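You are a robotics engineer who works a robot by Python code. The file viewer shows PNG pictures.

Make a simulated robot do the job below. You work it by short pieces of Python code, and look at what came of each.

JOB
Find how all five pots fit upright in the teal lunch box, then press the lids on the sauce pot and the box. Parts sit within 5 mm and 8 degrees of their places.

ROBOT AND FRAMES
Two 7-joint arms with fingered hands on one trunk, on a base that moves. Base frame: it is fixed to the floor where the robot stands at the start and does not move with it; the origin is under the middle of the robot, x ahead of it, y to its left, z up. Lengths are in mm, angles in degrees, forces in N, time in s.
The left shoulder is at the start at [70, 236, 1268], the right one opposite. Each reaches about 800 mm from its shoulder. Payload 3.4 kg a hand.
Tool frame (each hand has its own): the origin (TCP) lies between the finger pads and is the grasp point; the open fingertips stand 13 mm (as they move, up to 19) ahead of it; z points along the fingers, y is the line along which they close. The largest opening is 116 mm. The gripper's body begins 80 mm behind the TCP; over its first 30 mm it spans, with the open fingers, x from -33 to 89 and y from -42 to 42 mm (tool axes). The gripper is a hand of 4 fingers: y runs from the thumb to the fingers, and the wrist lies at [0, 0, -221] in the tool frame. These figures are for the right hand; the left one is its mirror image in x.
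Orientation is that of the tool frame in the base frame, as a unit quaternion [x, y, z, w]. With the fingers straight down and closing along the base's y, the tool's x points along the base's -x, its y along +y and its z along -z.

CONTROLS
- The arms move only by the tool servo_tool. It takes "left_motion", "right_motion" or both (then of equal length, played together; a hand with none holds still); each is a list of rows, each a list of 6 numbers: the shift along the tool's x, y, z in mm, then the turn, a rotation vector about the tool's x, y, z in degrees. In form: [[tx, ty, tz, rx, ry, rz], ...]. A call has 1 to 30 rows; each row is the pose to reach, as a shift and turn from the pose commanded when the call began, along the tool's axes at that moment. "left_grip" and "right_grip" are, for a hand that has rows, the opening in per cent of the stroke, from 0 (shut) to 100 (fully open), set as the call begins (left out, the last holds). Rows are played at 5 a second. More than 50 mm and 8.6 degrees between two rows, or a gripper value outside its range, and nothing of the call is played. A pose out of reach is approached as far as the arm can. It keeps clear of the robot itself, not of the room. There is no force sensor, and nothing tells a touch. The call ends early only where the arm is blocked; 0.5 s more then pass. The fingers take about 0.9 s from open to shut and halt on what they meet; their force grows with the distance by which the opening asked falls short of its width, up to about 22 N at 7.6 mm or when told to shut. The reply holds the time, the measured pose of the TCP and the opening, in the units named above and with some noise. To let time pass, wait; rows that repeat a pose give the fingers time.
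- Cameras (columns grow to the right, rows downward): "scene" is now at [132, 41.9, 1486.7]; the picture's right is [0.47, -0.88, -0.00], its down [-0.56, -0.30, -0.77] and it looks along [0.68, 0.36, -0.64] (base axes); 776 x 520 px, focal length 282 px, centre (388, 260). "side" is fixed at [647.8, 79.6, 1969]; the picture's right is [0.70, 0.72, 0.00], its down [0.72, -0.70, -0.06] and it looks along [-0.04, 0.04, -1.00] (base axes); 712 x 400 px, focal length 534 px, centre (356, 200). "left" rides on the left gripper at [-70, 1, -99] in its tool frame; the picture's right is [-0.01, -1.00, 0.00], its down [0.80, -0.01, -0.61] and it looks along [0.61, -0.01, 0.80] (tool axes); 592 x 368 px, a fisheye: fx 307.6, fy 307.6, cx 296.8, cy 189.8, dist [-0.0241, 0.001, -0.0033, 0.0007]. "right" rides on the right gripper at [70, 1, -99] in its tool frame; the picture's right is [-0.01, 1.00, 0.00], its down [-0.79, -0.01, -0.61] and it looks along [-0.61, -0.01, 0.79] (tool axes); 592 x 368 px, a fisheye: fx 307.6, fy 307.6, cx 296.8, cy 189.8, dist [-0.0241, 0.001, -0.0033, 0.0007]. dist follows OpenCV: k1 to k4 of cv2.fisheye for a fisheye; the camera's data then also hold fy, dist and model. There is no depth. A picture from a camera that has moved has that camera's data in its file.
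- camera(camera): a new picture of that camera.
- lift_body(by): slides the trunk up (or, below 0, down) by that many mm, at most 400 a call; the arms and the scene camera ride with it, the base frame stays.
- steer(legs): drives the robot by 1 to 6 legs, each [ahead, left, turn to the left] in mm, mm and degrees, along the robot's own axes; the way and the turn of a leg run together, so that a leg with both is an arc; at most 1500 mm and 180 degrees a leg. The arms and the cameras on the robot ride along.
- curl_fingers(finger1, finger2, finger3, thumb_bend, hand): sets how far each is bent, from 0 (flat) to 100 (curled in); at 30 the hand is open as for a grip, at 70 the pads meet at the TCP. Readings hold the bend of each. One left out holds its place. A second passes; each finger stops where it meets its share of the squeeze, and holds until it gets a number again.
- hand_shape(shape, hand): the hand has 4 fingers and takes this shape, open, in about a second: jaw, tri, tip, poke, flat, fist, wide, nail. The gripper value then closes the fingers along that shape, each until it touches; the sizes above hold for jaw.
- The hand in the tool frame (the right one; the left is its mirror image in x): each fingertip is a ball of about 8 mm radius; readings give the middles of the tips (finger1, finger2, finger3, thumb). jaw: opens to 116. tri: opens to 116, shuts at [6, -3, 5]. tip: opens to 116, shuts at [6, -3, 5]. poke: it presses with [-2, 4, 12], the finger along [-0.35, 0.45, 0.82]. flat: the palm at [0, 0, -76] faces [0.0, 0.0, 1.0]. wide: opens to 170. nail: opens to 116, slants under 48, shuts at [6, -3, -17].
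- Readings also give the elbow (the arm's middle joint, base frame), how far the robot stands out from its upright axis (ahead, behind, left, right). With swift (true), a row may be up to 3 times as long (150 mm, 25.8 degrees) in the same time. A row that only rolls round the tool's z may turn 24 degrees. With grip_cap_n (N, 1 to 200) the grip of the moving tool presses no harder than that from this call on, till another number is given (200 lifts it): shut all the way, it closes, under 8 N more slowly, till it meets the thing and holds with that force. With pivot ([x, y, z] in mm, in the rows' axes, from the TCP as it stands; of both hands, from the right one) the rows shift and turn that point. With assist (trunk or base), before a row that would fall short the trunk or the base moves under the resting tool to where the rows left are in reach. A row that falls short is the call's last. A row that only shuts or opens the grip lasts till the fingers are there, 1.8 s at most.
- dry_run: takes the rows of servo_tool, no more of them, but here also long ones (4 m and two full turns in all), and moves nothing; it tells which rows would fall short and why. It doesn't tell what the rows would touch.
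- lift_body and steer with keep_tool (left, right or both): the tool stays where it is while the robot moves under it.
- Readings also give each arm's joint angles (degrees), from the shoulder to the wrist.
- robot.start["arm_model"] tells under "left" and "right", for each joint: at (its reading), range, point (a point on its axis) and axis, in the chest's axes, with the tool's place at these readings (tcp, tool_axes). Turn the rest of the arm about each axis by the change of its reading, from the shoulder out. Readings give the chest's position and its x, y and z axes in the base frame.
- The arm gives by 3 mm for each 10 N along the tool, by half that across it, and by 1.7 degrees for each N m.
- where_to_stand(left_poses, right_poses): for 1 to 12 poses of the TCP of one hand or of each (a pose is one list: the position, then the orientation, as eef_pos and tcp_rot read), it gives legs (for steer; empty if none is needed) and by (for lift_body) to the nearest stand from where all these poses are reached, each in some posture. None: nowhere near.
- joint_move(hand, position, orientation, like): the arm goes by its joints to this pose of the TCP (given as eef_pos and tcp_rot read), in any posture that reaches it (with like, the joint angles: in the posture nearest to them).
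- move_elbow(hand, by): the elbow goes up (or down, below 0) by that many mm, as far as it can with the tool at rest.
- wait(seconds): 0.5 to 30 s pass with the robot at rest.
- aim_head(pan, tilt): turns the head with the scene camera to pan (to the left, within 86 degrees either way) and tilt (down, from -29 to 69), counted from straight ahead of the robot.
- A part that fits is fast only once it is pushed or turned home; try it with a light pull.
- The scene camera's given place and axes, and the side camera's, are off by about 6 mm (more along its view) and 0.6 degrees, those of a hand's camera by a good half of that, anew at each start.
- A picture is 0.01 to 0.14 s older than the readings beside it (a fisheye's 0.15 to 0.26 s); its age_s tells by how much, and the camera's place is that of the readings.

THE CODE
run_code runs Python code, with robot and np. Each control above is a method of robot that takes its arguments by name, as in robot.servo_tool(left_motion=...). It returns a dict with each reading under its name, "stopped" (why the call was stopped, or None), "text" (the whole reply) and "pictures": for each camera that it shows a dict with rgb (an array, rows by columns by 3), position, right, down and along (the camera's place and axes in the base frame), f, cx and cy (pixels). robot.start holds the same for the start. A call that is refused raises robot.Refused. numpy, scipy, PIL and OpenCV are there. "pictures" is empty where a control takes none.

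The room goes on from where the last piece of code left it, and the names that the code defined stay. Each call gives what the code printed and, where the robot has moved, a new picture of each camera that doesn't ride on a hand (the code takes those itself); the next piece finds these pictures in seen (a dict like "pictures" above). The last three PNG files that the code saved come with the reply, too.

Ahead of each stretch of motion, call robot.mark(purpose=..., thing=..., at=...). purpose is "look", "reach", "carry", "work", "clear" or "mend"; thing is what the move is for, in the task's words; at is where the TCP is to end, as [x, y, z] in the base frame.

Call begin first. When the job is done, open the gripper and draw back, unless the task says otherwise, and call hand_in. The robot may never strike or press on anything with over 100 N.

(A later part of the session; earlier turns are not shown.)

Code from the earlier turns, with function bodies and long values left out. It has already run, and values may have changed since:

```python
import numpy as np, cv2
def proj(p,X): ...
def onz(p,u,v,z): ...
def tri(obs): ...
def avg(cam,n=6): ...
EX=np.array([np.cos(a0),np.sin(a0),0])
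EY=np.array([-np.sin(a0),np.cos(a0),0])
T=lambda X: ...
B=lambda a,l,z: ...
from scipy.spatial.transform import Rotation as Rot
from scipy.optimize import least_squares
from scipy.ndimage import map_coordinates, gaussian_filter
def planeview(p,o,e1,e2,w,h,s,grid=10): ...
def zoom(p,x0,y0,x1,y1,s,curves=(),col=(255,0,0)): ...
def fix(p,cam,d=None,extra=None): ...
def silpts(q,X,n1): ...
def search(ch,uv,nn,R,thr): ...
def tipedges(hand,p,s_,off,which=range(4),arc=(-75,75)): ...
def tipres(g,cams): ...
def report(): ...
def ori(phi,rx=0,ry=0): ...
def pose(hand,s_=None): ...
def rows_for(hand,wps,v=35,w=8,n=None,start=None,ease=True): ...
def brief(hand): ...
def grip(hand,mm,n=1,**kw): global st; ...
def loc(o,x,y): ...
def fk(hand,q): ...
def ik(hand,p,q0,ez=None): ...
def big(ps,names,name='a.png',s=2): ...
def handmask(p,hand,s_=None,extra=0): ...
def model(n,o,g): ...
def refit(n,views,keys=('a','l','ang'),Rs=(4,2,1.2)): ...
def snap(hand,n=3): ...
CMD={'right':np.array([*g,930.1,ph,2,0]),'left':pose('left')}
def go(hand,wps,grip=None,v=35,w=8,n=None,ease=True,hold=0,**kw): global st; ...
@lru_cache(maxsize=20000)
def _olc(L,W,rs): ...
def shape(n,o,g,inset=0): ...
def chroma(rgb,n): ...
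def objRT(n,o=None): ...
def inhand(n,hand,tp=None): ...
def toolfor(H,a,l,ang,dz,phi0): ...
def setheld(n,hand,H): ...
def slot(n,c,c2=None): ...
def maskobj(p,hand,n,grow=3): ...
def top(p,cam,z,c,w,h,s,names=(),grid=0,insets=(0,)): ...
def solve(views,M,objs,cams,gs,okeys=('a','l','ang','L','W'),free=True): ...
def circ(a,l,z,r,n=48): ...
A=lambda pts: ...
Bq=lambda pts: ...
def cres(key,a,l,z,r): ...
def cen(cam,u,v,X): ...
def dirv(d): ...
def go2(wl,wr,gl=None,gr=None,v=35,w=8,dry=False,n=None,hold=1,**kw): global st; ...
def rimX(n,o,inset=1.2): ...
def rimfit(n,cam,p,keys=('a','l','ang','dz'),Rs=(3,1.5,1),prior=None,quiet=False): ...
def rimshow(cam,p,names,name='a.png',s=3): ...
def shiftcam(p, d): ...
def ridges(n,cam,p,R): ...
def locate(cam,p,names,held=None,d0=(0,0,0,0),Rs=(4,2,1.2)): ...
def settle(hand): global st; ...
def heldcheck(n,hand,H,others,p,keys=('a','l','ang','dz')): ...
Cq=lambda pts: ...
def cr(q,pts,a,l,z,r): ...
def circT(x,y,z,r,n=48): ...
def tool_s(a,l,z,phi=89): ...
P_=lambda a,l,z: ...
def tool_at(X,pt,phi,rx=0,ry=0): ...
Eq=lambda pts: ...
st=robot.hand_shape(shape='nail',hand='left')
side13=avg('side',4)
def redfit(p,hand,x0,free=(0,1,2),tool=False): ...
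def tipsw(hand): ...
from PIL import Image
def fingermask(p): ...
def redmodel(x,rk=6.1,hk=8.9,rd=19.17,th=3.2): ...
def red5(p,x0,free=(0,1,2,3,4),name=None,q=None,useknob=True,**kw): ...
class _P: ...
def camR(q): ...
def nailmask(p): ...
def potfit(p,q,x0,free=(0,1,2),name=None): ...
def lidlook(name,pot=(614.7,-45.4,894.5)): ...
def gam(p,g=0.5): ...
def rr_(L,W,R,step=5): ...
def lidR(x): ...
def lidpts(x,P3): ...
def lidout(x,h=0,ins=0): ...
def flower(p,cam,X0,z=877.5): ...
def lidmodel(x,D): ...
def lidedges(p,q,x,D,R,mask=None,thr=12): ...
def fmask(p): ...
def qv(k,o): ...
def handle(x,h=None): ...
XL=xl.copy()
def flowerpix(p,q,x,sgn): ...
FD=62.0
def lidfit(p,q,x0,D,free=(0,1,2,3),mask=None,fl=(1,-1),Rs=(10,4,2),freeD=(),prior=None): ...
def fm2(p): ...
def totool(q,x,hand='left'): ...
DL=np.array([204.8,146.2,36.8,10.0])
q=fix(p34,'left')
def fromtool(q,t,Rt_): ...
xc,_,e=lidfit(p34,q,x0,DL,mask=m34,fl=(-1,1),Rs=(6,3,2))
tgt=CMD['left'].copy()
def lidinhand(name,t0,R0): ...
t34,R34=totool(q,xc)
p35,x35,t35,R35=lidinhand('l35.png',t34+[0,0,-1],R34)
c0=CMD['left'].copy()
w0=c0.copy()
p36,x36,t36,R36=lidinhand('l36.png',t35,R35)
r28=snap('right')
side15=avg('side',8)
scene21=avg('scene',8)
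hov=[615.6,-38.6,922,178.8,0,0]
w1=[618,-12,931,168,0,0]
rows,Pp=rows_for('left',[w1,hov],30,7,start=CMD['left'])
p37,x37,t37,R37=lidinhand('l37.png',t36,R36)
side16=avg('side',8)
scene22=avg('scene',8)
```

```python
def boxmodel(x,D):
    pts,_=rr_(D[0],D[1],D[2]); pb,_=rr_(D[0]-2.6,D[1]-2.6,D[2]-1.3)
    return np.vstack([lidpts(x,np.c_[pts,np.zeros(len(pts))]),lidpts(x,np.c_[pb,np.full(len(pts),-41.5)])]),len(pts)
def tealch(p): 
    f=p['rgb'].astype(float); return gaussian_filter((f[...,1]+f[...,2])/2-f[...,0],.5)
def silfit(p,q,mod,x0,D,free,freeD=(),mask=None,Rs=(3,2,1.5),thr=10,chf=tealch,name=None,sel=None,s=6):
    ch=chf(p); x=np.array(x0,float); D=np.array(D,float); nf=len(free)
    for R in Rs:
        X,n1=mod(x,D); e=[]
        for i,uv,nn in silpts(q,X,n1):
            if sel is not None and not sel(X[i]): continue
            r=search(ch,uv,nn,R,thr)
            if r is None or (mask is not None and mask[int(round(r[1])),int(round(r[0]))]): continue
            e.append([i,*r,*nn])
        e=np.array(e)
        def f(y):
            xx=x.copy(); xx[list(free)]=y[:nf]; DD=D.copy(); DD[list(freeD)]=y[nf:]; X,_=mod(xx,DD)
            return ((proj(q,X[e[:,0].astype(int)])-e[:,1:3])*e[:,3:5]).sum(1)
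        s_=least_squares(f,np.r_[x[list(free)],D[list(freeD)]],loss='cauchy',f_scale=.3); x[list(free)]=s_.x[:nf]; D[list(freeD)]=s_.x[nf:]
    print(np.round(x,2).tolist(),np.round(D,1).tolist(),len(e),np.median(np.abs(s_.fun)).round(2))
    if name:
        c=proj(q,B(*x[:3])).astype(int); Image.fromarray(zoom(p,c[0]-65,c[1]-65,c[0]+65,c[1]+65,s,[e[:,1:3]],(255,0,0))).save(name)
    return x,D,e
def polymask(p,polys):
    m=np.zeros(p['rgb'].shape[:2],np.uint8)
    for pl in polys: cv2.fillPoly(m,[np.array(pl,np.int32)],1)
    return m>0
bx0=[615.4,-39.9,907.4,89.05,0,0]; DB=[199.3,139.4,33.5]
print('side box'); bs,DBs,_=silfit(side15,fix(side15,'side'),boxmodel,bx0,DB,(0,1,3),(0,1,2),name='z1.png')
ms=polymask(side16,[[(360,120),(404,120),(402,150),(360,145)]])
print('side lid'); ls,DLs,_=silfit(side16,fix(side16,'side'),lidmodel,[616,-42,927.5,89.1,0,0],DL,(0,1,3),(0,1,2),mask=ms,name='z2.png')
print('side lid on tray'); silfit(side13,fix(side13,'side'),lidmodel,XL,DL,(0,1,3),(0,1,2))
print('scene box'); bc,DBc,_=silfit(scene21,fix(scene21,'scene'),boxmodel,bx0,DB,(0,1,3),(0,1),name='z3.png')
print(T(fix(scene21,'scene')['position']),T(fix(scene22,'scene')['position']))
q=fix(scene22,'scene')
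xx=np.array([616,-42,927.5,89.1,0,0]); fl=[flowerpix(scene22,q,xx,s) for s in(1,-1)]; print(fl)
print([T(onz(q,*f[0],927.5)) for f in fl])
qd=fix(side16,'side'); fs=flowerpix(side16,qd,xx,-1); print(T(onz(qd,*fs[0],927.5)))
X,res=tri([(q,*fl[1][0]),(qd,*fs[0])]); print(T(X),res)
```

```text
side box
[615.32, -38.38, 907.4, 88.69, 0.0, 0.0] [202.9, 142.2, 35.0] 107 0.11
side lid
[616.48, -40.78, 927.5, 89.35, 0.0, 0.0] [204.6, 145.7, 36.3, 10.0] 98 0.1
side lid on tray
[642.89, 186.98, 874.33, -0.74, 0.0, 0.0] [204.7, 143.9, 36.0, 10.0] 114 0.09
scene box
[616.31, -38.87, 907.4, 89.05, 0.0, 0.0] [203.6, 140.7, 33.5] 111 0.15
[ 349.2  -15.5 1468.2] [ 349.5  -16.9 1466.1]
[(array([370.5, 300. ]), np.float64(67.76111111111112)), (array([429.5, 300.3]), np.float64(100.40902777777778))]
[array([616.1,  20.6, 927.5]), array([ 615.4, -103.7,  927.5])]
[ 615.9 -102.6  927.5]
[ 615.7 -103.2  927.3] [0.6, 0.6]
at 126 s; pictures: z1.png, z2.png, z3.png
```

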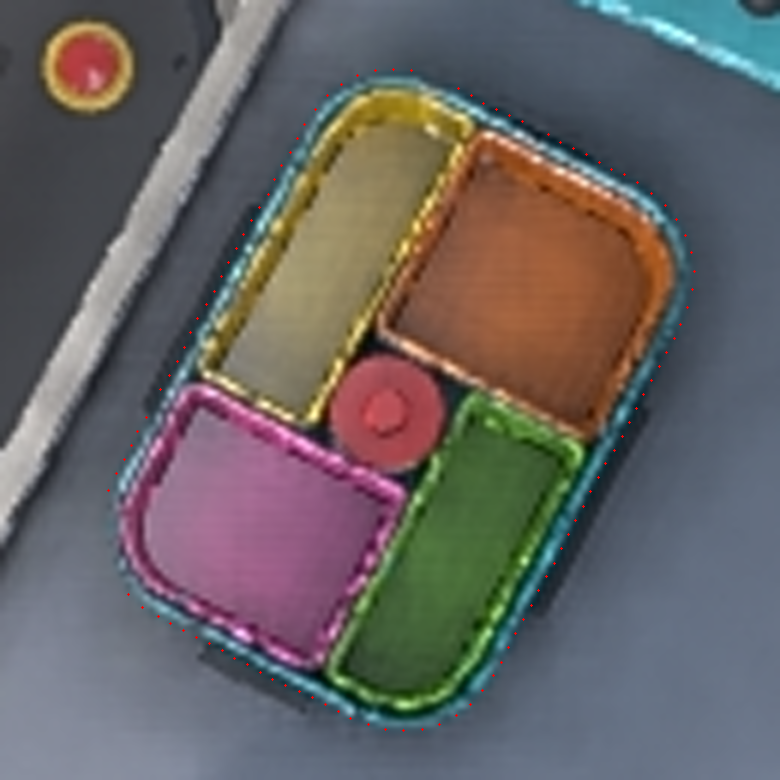

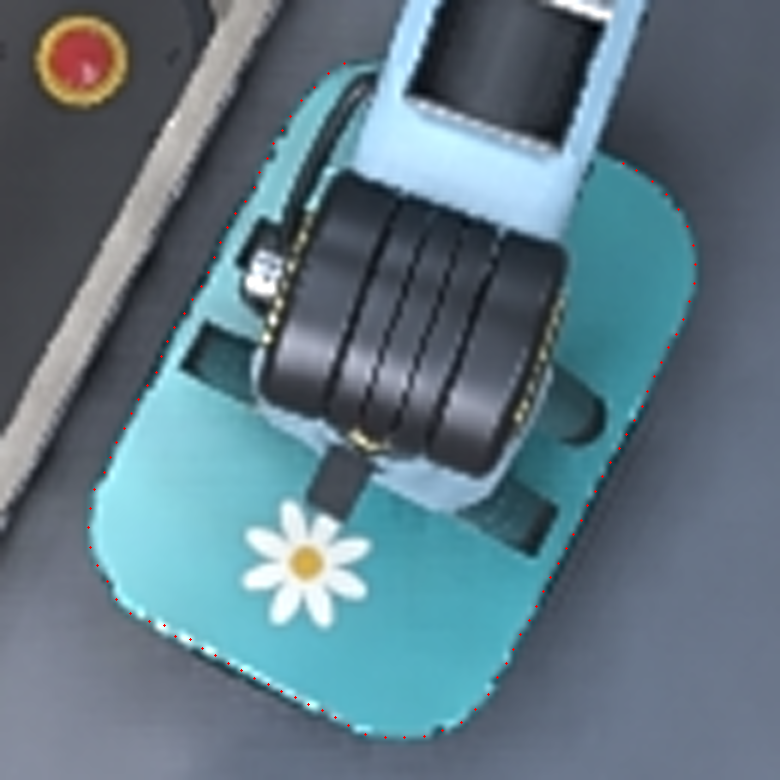

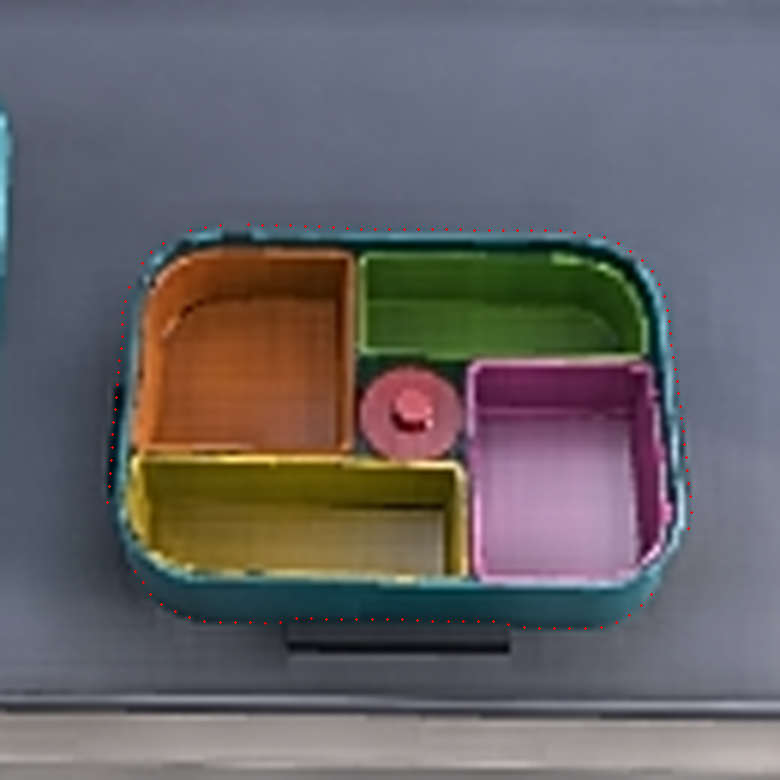

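```python
for nm in ['side0','side1','side2','side5']:
    print(nm,end=' '); 
    try: silfit(globals()[nm],fix(globals()[nm],'side'),boxmodel,bx0,DB,(0,1,3),(0,1,2),name='z1.png' if nm=='side1' else None)
    except Exception as ex: print(ex)
def ridgefit(p,cam,x0=bx0,free=(0,1,3),q=None):
    q=q or fix(p,cam); f=p['rgb'].astype(float); ch=gaussian_filter(np.minimum(f[...,1],f[...,2]),.5); x=np.array(x0,float); D=np.array([196.8,136.9,32.2])
    for R in(1.6,1.2):
        pts,ns=rr_(*D); X=lidpts(x,np.c_[pts,np.zeros(len(pts))]); Xo=lidpts(x,np.c_[pts+ns,np.zeros(len(pts))]); uv=proj(q,X); e=[]
        for i in range(len(X)):
            t=uv[(i+1)%len(X)]-uv[i-1]; t/=np.linalg.norm(t); nn=np.array([t[1],-t[0]]); s=np.arange(-R,R+.01,.1)
            v=np.mean([map_coordinates(ch,(uv[i]+s[:,None]*nn+k*t)[:,::-1].T,order=3) for k in(-1,0,1)],0); j=np.argmax(v)
            if 0<j<len(s)-1: e.append([i,*(uv[i]+s[j]*nn),*nn])
        e=np.array(e)
        def fr(y):
            xx=x.copy(); xx[list(free)]=y[:len(free)]; pts,_=rr_(*y[len(free):]); X=lidpts(xx,np.c_[pts,np.zeros(len(pts))])
            return ((proj(q,X[e[:,0].astype(int)])-e[:,1:3])*e[:,3:5]).sum(1)
        s_=least_squares(fr,np.r_[x[list(free)],D],loss='cauchy',f_scale=.3); x[list(free)]=s_.x[:len(free)]; D=s_.x[len(free):]
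    print(np.round(x,2).tolist(),np.round(D,1).tolist(),len(e),np.median(np.abs(s_.fun)).round(2)); return x
for nm in ['side1','side2','side13','side14','side15']:
    print(nm,end=' '); ridgefit(globals()[nm],'side')
for nm in ['scene1','scene2']:
    print(nm,end=' '); silfit(globals()[nm],fix(globals()[nm],'scene'),boxmodel,bx0,DB,(0,1,3),(0,1))
for nm in ['scene2','scene20','scene21']:
    print(nm,end=' '); ridgefit(globals()[nm],'scene')
# shift of the scene picture between scene21 and scene22 at the box's foot
def reg(pa,pb,cam,z,c,w,h,s=3):
    A=planeview(fix(pa,cam),B(c[0],c[1],z),-EY,-EX,w,h,s,0).astype(np.float32).mean(2); Bm=planeview(fix(pb,cam),B(c[0],c[1],z),-EY,-EX,w,h,s,0).astype(np.float32).mean(2)
    hp=lambda a:a-gaussian_filter(a,12)
    W=np.eye(2,3,dtype=np.float32); cc,W=cv2.findTransformECC(hp(A),hp(Bm),W,cv2.MOTION_TRANSLATION); return round(cc,3),np.round([-W[1,2]/s,-W[0,2]/s],2)
print('cleat',reg(scene21,scene22,'scene',868,(533,-40),110,22))
print('tray corner R',reg(scene21,scene22,'scene',868,(530,-380),90,60),'tray back R',reg(scene21,scene22,'scene',868,(825,-370),70,60))
print('side check',reg(side15,side16,'side',868,(530,-380),90,60),reg(side15,side16,'side',868,(825,-370),70,60))
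```

```text
side0 [615.31, -39.93, 907.4, 89.37, 0.0, 0.0] [199.1, 139.8, 34.0] 116 0.08
side1 [615.49, -39.95, 907.4, 89.36, 0.0, 0.0] [199.2, 139.8, 34.2] 116 0.12
side2 [615.54, -39.79, 907.4, 89.37, 0.0, 0.0] [199.4, 139.6, 34.1] 116 0.11
side5 [614.47, -38.96, 907.4, 89.27, 0.0, 0.0] [199.5, 140.8, 34.1] 116 0.15
side1 [615.27, -39.55, 907.4, 89.37, 0.0, 0.0] [195.0, 135.2, 30.8] 112 0.09
side2 [615.27, -39.5, 907.4, 89.42, 0.0, 0.0] [194.9, 135.1, 30.9] 112 0.09
side13 [614.93, -38.75, 907.4, 88.86, 0.0, 0.0] [195.4, 135.6, 30.4] 114 0.09
side14 [615.6, -39.02, 907.4, 89.01, 0.0, 0.0] [195.3, 135.4, 30.2] 114 0.09
side15 [615.6, -39.03, 907.4, 89.03, 0.0, 0.0] [195.3, 135.5, 30.2] 114 0.08
scene1 [614.67, -40.23, 907.4, 89.16, 0.0, 0.0] [199.6, 140.3, 33.5] 112 0.15
scene2 [614.73, -40.0, 907.4, 89.1, 0.0, 0.0] [199.4, 140.4, 33.5] 111 0.11
scene2 [615.35, -40.34, 907.4, 89.84, 0.0, 0.0] [194.8, 134.6, 28.9] 108 0.1
scene20 [616.27, -39.93, 907.4, 88.58, 0.0, 0.0] [195.9, 136.3, 30.0] 116 0.15
scene21 [615.96, -39.77, 907.4, 89.16, 0.0, 0.0] [195.9, 136.2, 29.5] 115 0.19
cleat (0.972, array([-0.2, -0.4], dtype=float32))
tray corner R (0.974, array([-0.2,  0.1], dtype=float32)) tray back R (0.947, array([-0.7, -0.2], dtype=float32))
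side check (0.929, array([ 0.1, -0.8], dtype=float32)) (0.989, array([-0.2, -0. ], dtype=float32))
at 126 s; pictures: z1.png
```

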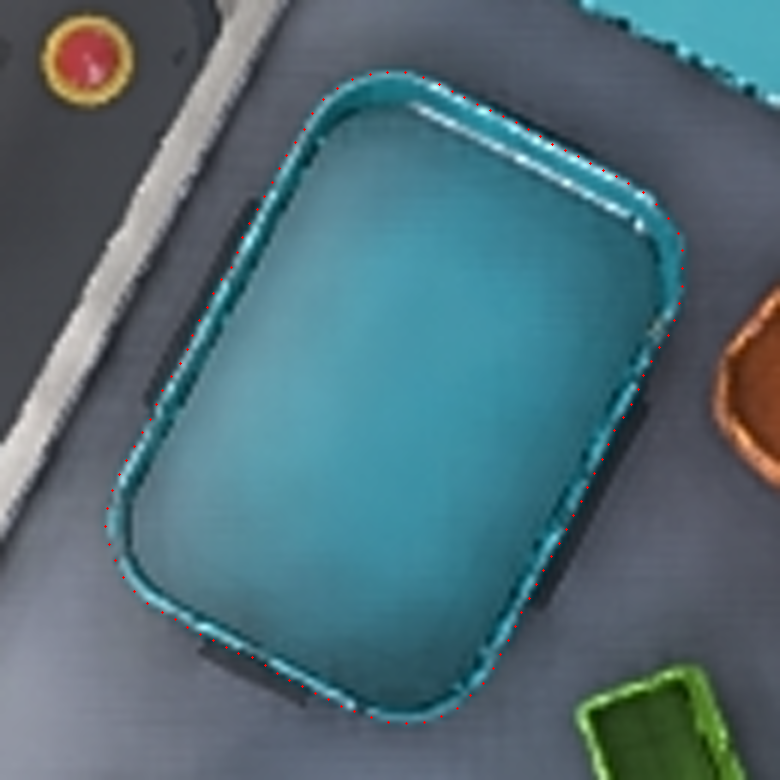

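```python
tgt=CMD['left'].copy(); tgt+=np.array([-0.7,1.4,-7.5,-0.35,0,-0.35])
robot.mark(purpose='carry',thing='box lid',at=B(615.4,-39.9,902).tolist())
mid=tgt.copy(); mid[2]+=3
go('left',[mid,tgt],v=4,hold=3)
BOXS=np.array([615.8,-39.4,89.0]); BOXC=np.array([615.4,-39.6,89.1])
def lidcheck(tag,z0):
    global tl,Rl
    sd=avg('side',8); sc=avg('scene',8); qd=fix(sd,'side'); q=fix(sc,'scene')
    sh=(reg(scene21,sc,'scene',868,(533,-40),110,22)[1]+reg(scene21,sc,'scene',868,(530,-380),90,60)[1])/2
    q=dict(q); q['position']=q['position']-B(sh[0],sh[1],0)
    xx=np.array([616,-40,z0,89.1,0,0]); fl=[flowerpix(sc,q,xx,s) for s in(1,-1)]; fs=flowerpix(sd,qd,xx,-1)
    X,res=tri([(q,*fl[1][0]),(qd,*fs[0])]); z=T(X)[2]; print('scene shift',sh,'right flower tri',T(X),res)
    F=np.array([T(onz(q,*f[0],z)) for f in fl]); c=F.mean(0); ang=np.degrees(np.arctan2(*(F[0]-F[1])[[1,0]]))
    print('scene lid-box',np.round(np.r_[c[:2],ang]-BOXC,2),'flower dist',np.linalg.norm(F[0]-F[1]).round(2))
    ls,_,_=silfit(sd,qd,lidmodel,[616,-40,z,89.1,0,0],DL,(0,1,3),(0,1),mask=ms)
    print('side lid-box',np.round(ls[[0,1,3]]-BOXS,2))
    Image.fromarray(np.hstack([zoom(gam(sc,.75),335,255,465,355,6),zoom(sd,300,120,430,250,600/130)[:600]])).save(tag+'s.png')
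    return sd,sc,q,z
p38,x38,t38,R38=lidinhand('l38.png',t37,R37); print(st['left_fingertips'])
side17,scene23,q23,z23=lidcheck('c38',920)
```

```text
left pose [614.98, -39.94, 913.6, 178.65, -0.3, -0.21] gap 11.2 joints [66.4, 13.9, -89.3, 96.6, -113.2, 87.9, 81.5] stopped None t 127.0
   meas-cmd [0.08, -2.74, -0.9, 0.2, -0.3, 0.14] chest [229.1, 56.1, 1268.8]
lid [616.75, -40.17, 920.8, 89.14, -0.41, -0.01] [204.8, 146.2, 36.8, 10.0] 33 [91, 76] 0.14 [0. 0.]
in tool [ 0.3 -0.1 -6.9] rot [-0.6  0.3  0.6]
[[-18.5, 14.4, -17.7], [19.0, 13.6, -18.1], [19.0, -13.5, -19.1], [-19.3, -12.9, -17.6]]
scene shift [-0.2 -0.1] right flower tri [ 614.3 -100.9  920.3] [0.5, 0.5]
scene lid-box [-0.6  0.5  0.3] flower dist 124.54
[614.94, -38.67, 920.33, 89.23, 0.0, 0.0] [205.3, 146.0, 36.8, 10.0] 98 0.13
side lid-box [-0.9  0.7  0.2]
at 127 s; pictures: scene, side, l38.png, c38s.png
```

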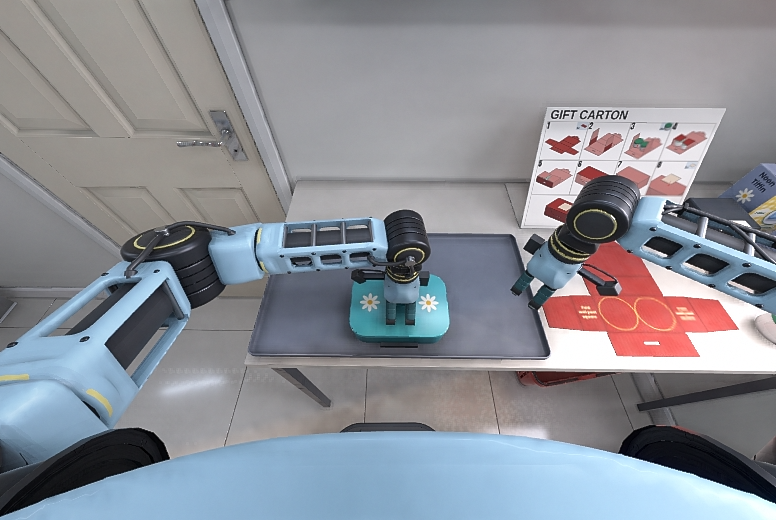

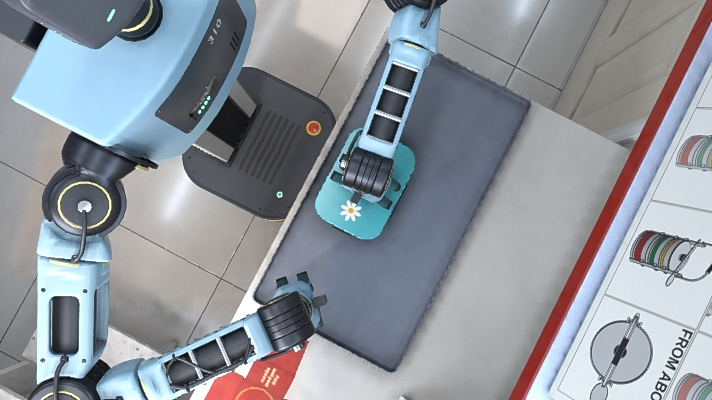

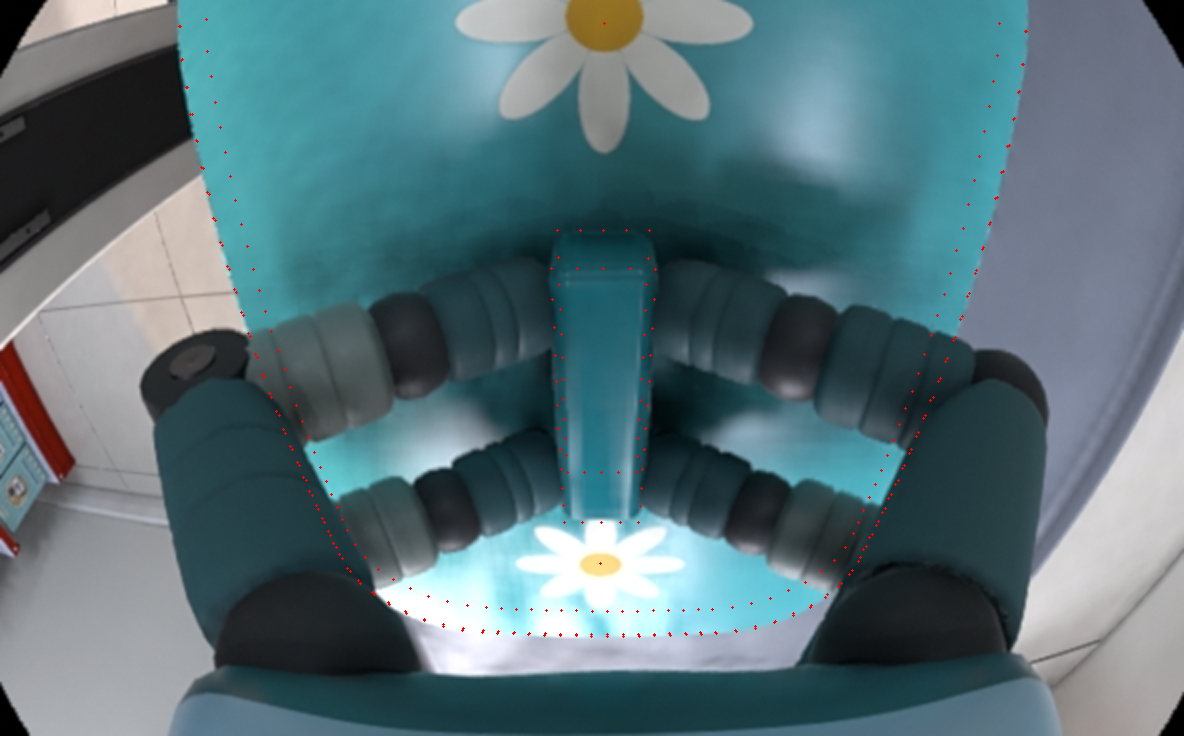

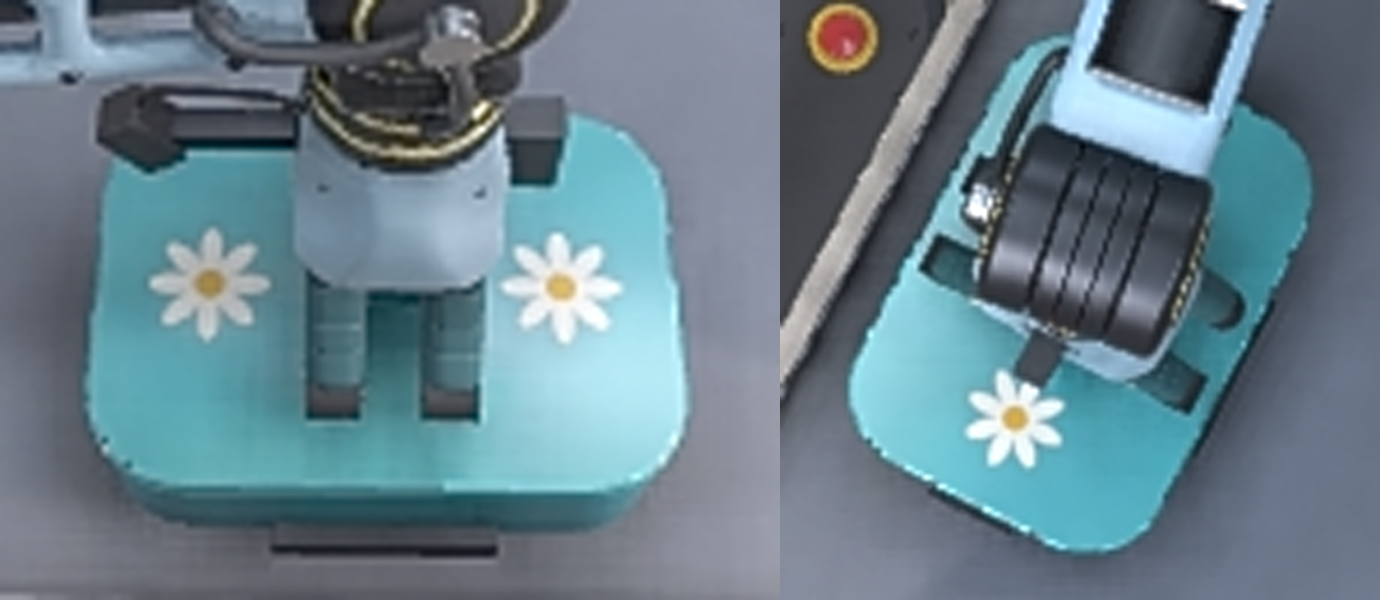

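```python
c_h=CMD['left'].copy()
mid=c_h+np.array([0.55,-0.5,-1.5,-0.2,0,0]); tgt=mid.copy(); tgt[2]=c_h[2]-9.5
robot.mark(purpose='carry',thing='box lid',at=B(*tgt[:3]).tolist())
go('left',[mid,tgt],v=2.5,hold=3)
p39,x39,t39,R39=lidinhand('l39.png',t38,R38); print(st['left_fingertips'])
side18,scene24,q24,z24=lidcheck('c39',912)
```

```text
left pose [614.45, -39.65, 905.8, 178.39, -0.02, -0.41] gap 11.2 joints [65.8, 13.7, -90.2, 95.8, -114.2, 86.9, 81.0] stopped None t 128.9
   meas-cmd [-1.0, -1.95, 0.8, 0.14, -0.02, -0.06] chest [229.1, 56.1, 1268.8]
lid [616.27, -41.27, 911.88, 88.86, 0.16, -0.09] [204.8, 146.2, 36.8, 10.0] 35 [93, 75] 0.09 [ 0. -0.]
in tool [ 0.3 -0.1 -7.2] rot [0.1 0.3 0.7]
[[-18.5, 14.4, -17.7], [19.0, 13.6, -18.1], [19.0, -13.5, -19.1], [-19.3, -12.9, -17.6]]
scene shift [-0.2 -0.1] right flower tri [ 613.9 -100.9  911.4] [0.4, 0.4]
scene lid-box [-0.5  0.5 -0.1] flower dist 124.42
[615.05, -38.78, 911.45, 88.83, 0.0, 0.0] [205.4, 145.9, 36.8, 10.0] 98 0.14
side lid-box [-0.8  0.6 -0.2]
at 129 s; pictures: scene, side, l39.png, c39s.png
```

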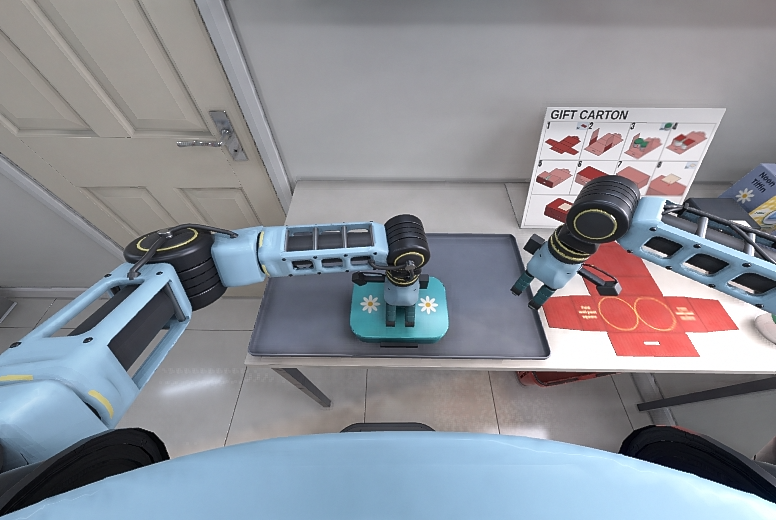

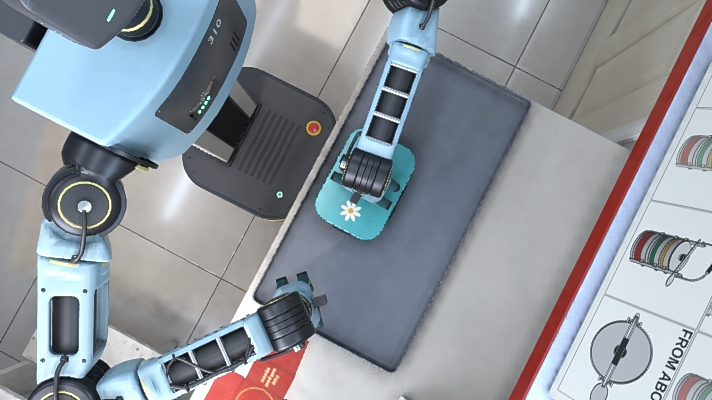

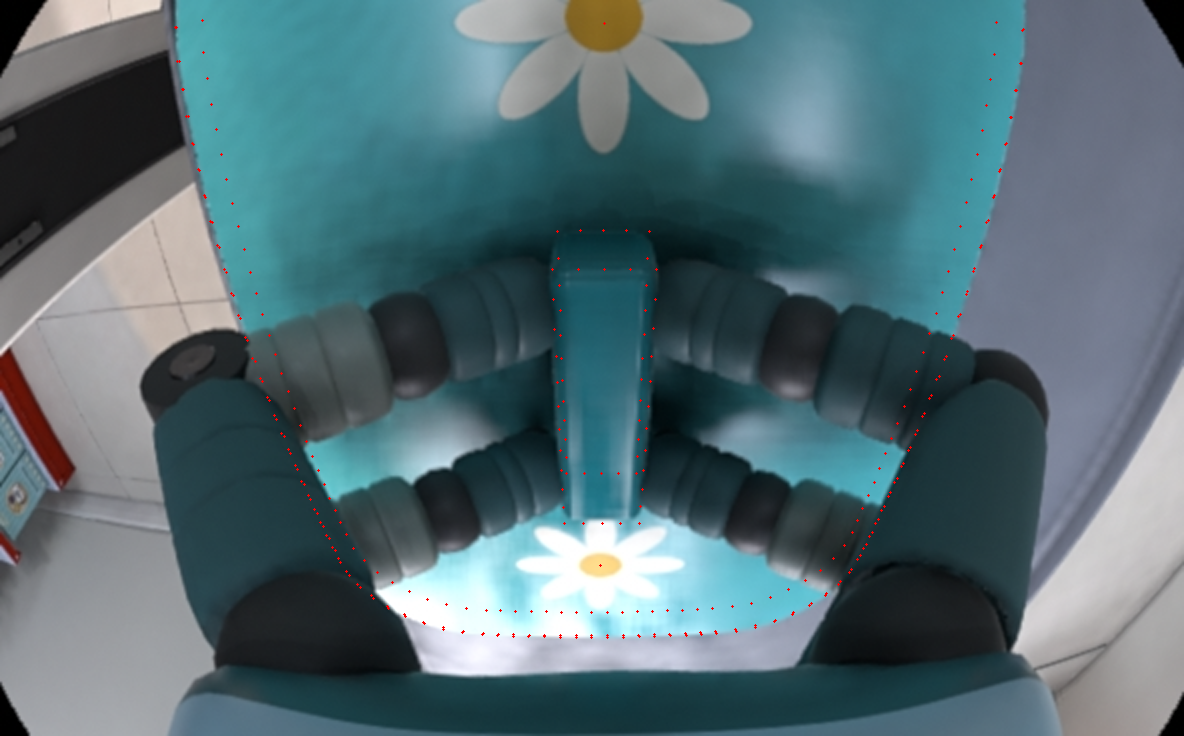

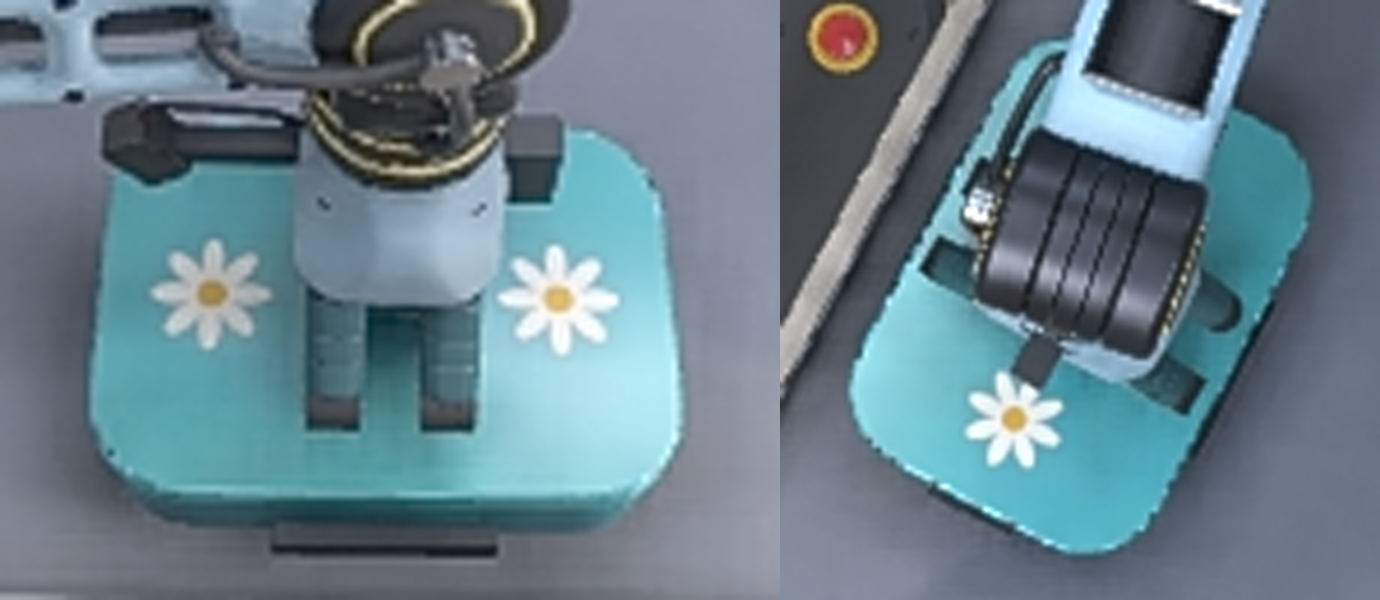

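```python
c_t=CMD['left'].copy()
tgt=c_t.copy(); tgt[2]-=12; tgt[0]+=0.3; tgt[1]-=0.3
robot.mark(purpose='work',thing='box lid',at=B(*tgt[:3]).tolist())
go('left',[tgt],v=3,hold=3)
p40,x40,t40,R40=lidinhand('l40.png',t39,R39); print(st['left_fingertips'])
side19,scene25,q25,z25=lidcheck('c40',910)
```

```text
left pose [615.74, -39.56, 903.0, 178.23, 0.18, -0.14] gap 13.1 joints [65.6, 13.5, -90.2, 95.0, -114.4, 86.4, 80.4] stopped None t 131.0
   meas-cmd [-0.01, -1.56, 10.0, -0.02, 0.18, 0.21] chest [224.3, 56.8, 1269.0]
lid [617.3, -40.5, 912.18, 88.83, 0.03, -0.12] [204.8, 146.2, 36.8, 10.0] 34 [88, 75] 0.1 [ 0. -0.]
in tool [ 0.3 -0.  -8.8] rot [0.4 0.1 0.8]
[[-19.2, 13.9, -20.0], [19.1, 12.7, -19.2], [19.0, -13.5, -19.1], [-19.8, -11.2, -19.1]]
scene shift [-0.1 -0. ] right flower tri [ 614.4 -101.2  911. ] [0.5, 0.5]
scene lid-box [-0.1  0.2 -0.1] flower dist 124.66
[615.53, -38.97, 911.02, 89.01, 0.0, 0.0] [205.3, 146.0, 36.8, 10.0] 98 0.15
side lid-box [-0.3  0.4  0. ]
at 131 s; pictures: scene, side, l40.png, c40s.png
```

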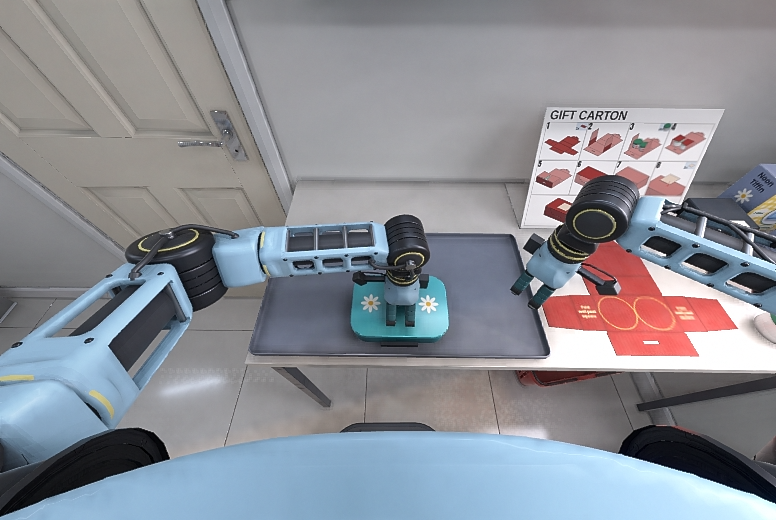

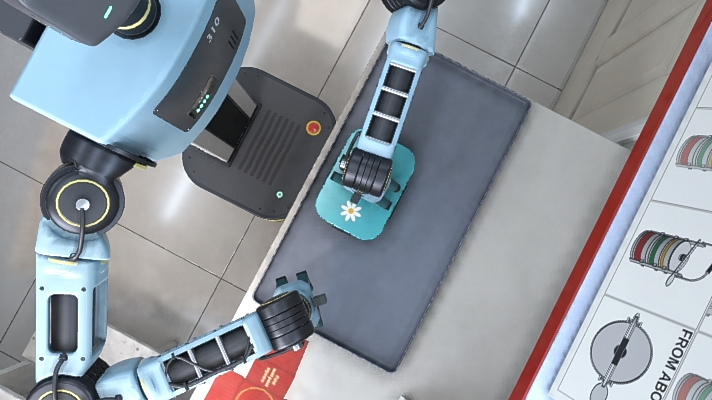

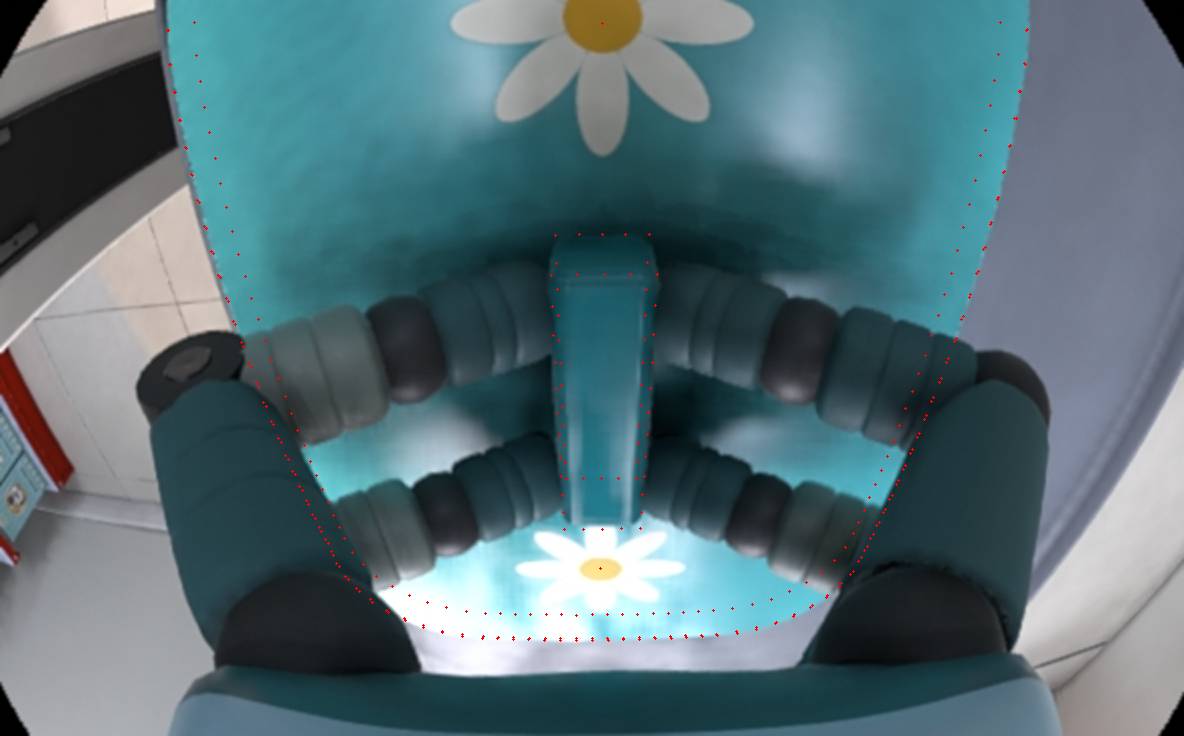

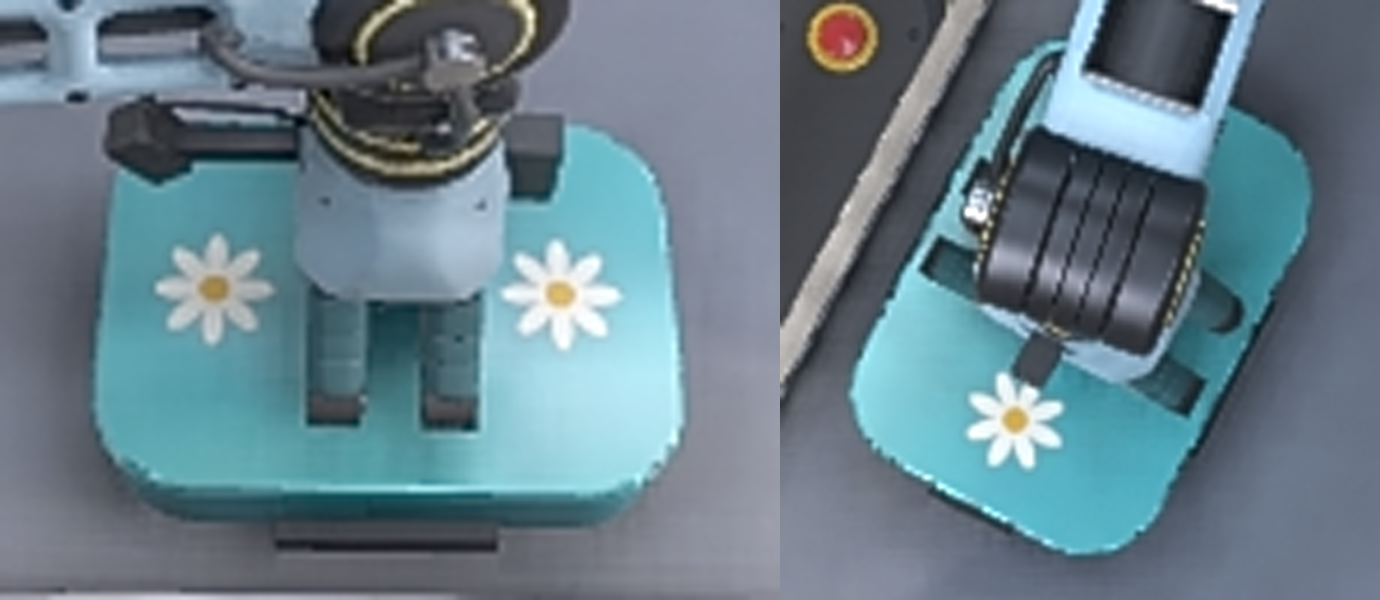

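```python
r30=snap('right')
tgt=CMD['left'].copy(); tgt[2]=c_t[2]+5.5
robot.mark(purpose='work',thing='box lid (light pull to try it)',at=B(*tgt[:3]).tolist())
go('left',[tgt],v=4,hold=3)
p41,x41,t41,R41=lidinhand('l41.png',t39,R39); print(st['left_fingertips'])
side20,scene26,q26,z26=lidcheck('c41',915)
r31=snap('right')
Image.fromarray(np.hstack([zoom(gam(r30,.7),360,170,460,300,6),zoom(gam(r31,.7),360,170,460,300,6)])).save('r31.png')
for sc_,qq in((scene25,q25),(scene26,q26)):
    sel=lambda X: T(X)[0]<560 and T(X)[2]<880
    silfit(sc_,qq,boxmodel,[615.4,-39.6,907.4,89.05,0,0],[199.4,140.3,33.5],(2,),sel=sel)
```

```text
left pose [615.54, -42.35, 908.6, 178.23, 0.05, -0.32] gap 11.8 joints [66.2, 13.6, -89.8, 96.2, -113.9, 87.5, 81.2] stopped None t 133.1
   meas-cmd [-0.21, -4.35, -1.9, -0.02, 0.05, 0.03] chest [225.8, 56.8, 1269.6]
lid [615.79, -40.72, 916.45, 88.95, -0.69, -0.6] [204.8, 146.2, 36.8, 10.0] 33 [88, 75] 0.14 [0. 0.]
in tool [ 0.3 -0.  -7. ] rot [-0.6 -0.1  0.9]
[[-19.3, 14.7, -18.0], [19.7, 12.8, -18.6], [19.0, -13.5, -19.1], [-19.8, -11.2, -19.1]]
scene shift [-0.2 -0.1] right flower tri [ 614.1 -101.8  915.2] [0.4, 0.4]
scene lid-box [-0.2 -0.3 -0.2] flower dist 124.63
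[614.94, -39.43, 915.2, 89.11, 0.0, 0.0] [205.7, 146.1, 36.8, 10.0] 98 0.14
side lid-box [-0.9 -0.   0.1]
[615.4, -39.6, 906.13, 89.05, 0.0, 0.0] [199.4, 140.3, 33.5] 29 0.28
[615.4, -39.6, 911.2, 89.05, 0.0, 0.0] [199.4, 140.3, 33.5] 33 0.2
at 133 s; pictures: scene, side, l41.png, c41s.png, r31.png
```

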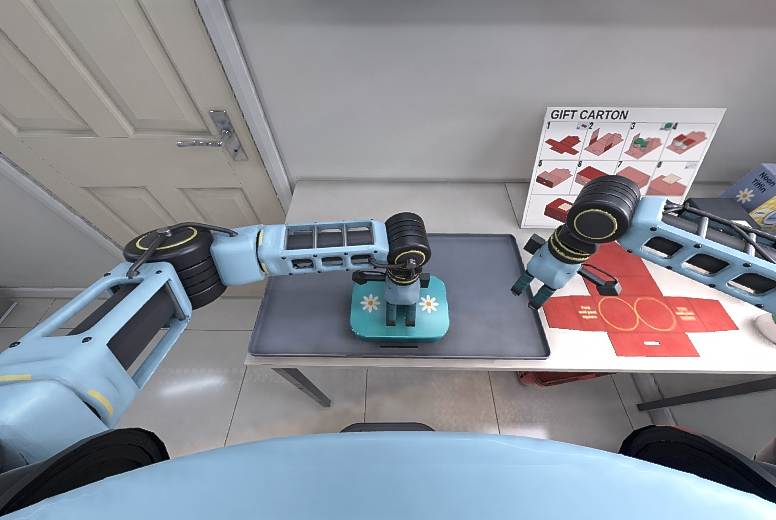

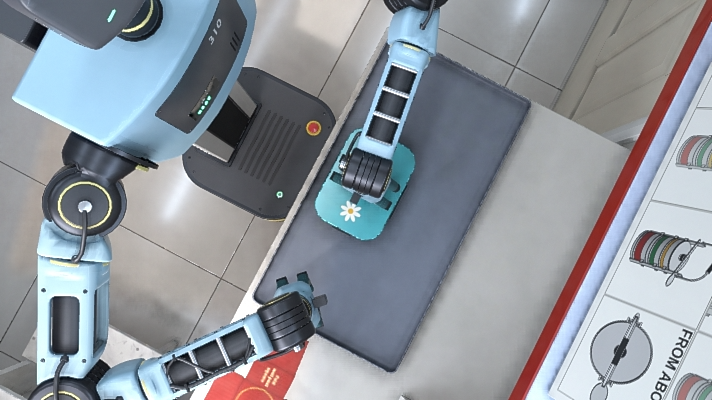

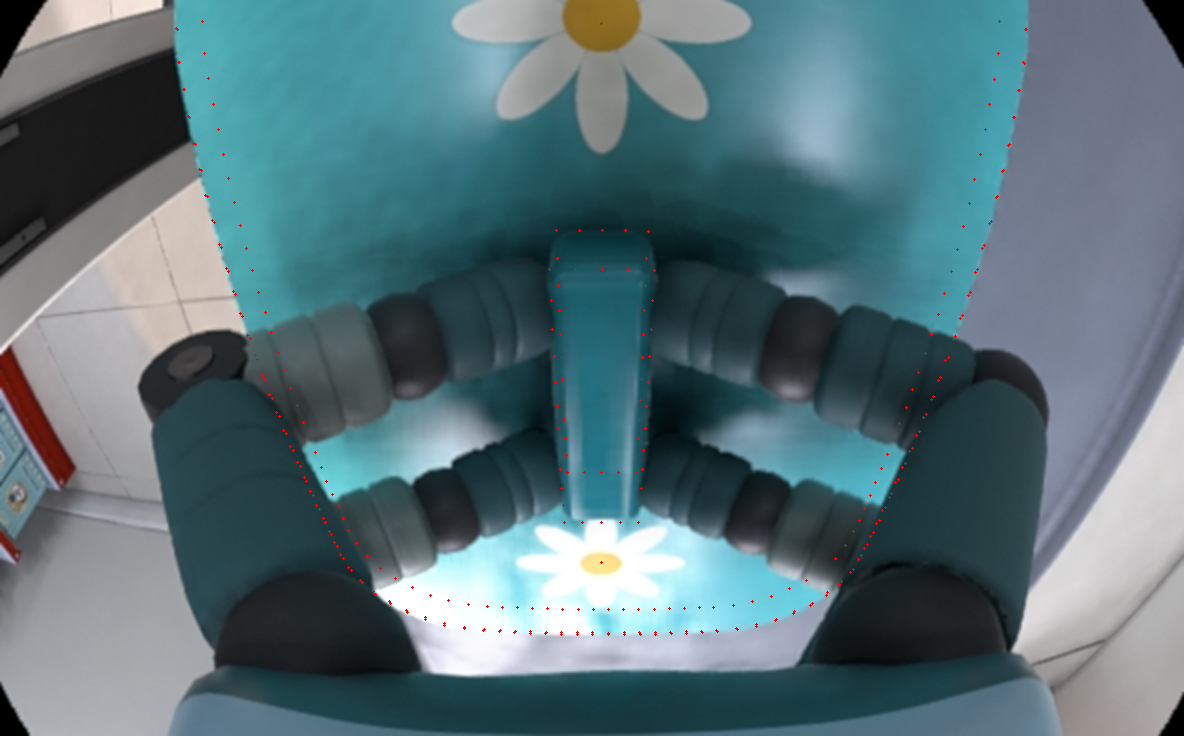

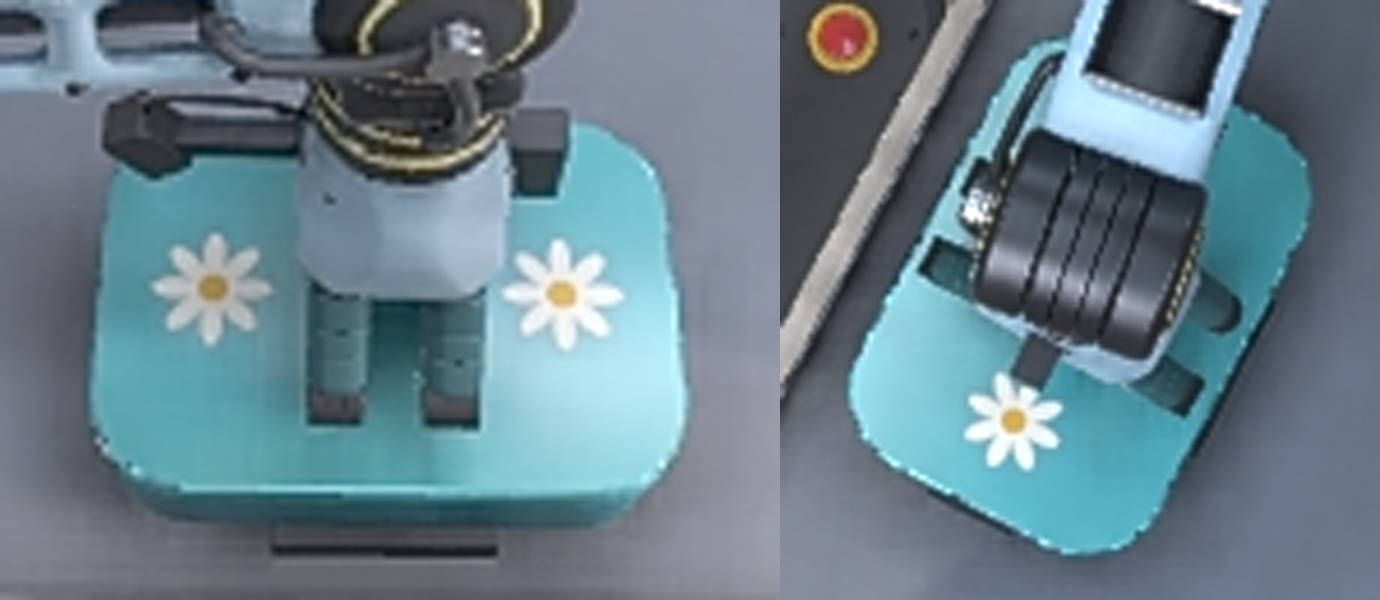

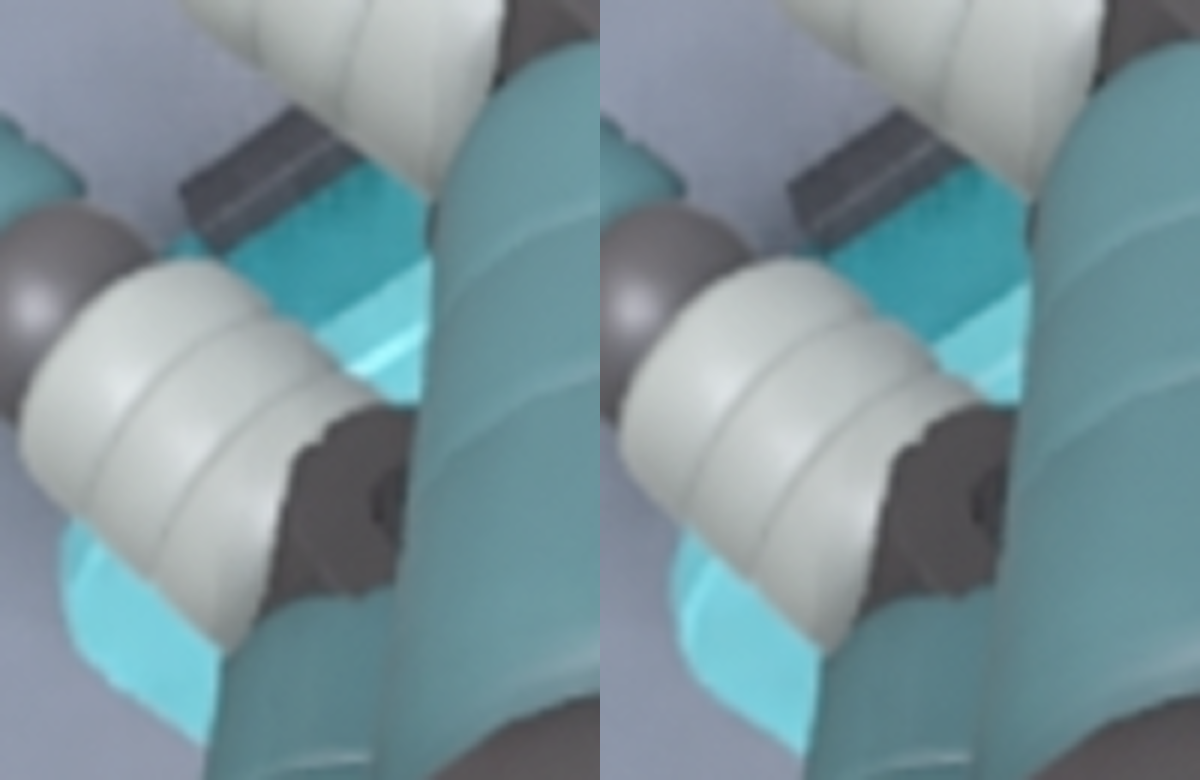

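```python
sel=lambda X: T(X)[0]<560 and T(X)[2]<880
for nm,sc_,qq in (('hover',scene23,q23),('resting',scene24,q24),('pressed',scene25,q25),('pulled',scene26,q26)):
    print(nm,end=' '); silfit(sc_,qq,boxmodel,[615.4,-39.6,907.4,89.05,0,0],[199.4,140.3,33.5],(2,),sel=sel)
rows_=[planeview(qq,B(546,-40,880),-EY,np.array([0,0,-1.]),230,110,4,0) for qq in (q23,q25,q26)]
Image.fromarray((255*(np.vstack(rows_)/255.)**.7).astype(np.uint8)).save('front.png')
Image.fromarray(np.hstack([zoom(gam(r30,.7),378,182,418,222,14),zoom(gam(r31,.7),378,182,418,222,14)])).save('r31z.png')
```

```text
hover [615.4, -39.6, 907.0, 89.05, 0.0, 0.0] [199.4, 140.3, 33.5] 35 0.32
resting [615.4, -39.6, 906.24, 89.05, 0.0, 0.0] [199.4, 140.3, 33.5] 25 0.24
pressed [615.4, -39.6, 906.13, 89.05, 0.0, 0.0] [199.4, 140.3, 33.5] 29 0.28
pulled [615.4, -39.6, 911.2, 89.05, 0.0, 0.0] [199.4, 140.3, 33.5] 33 0.2
at 133 s; pictures: front.png, r31z.png
```

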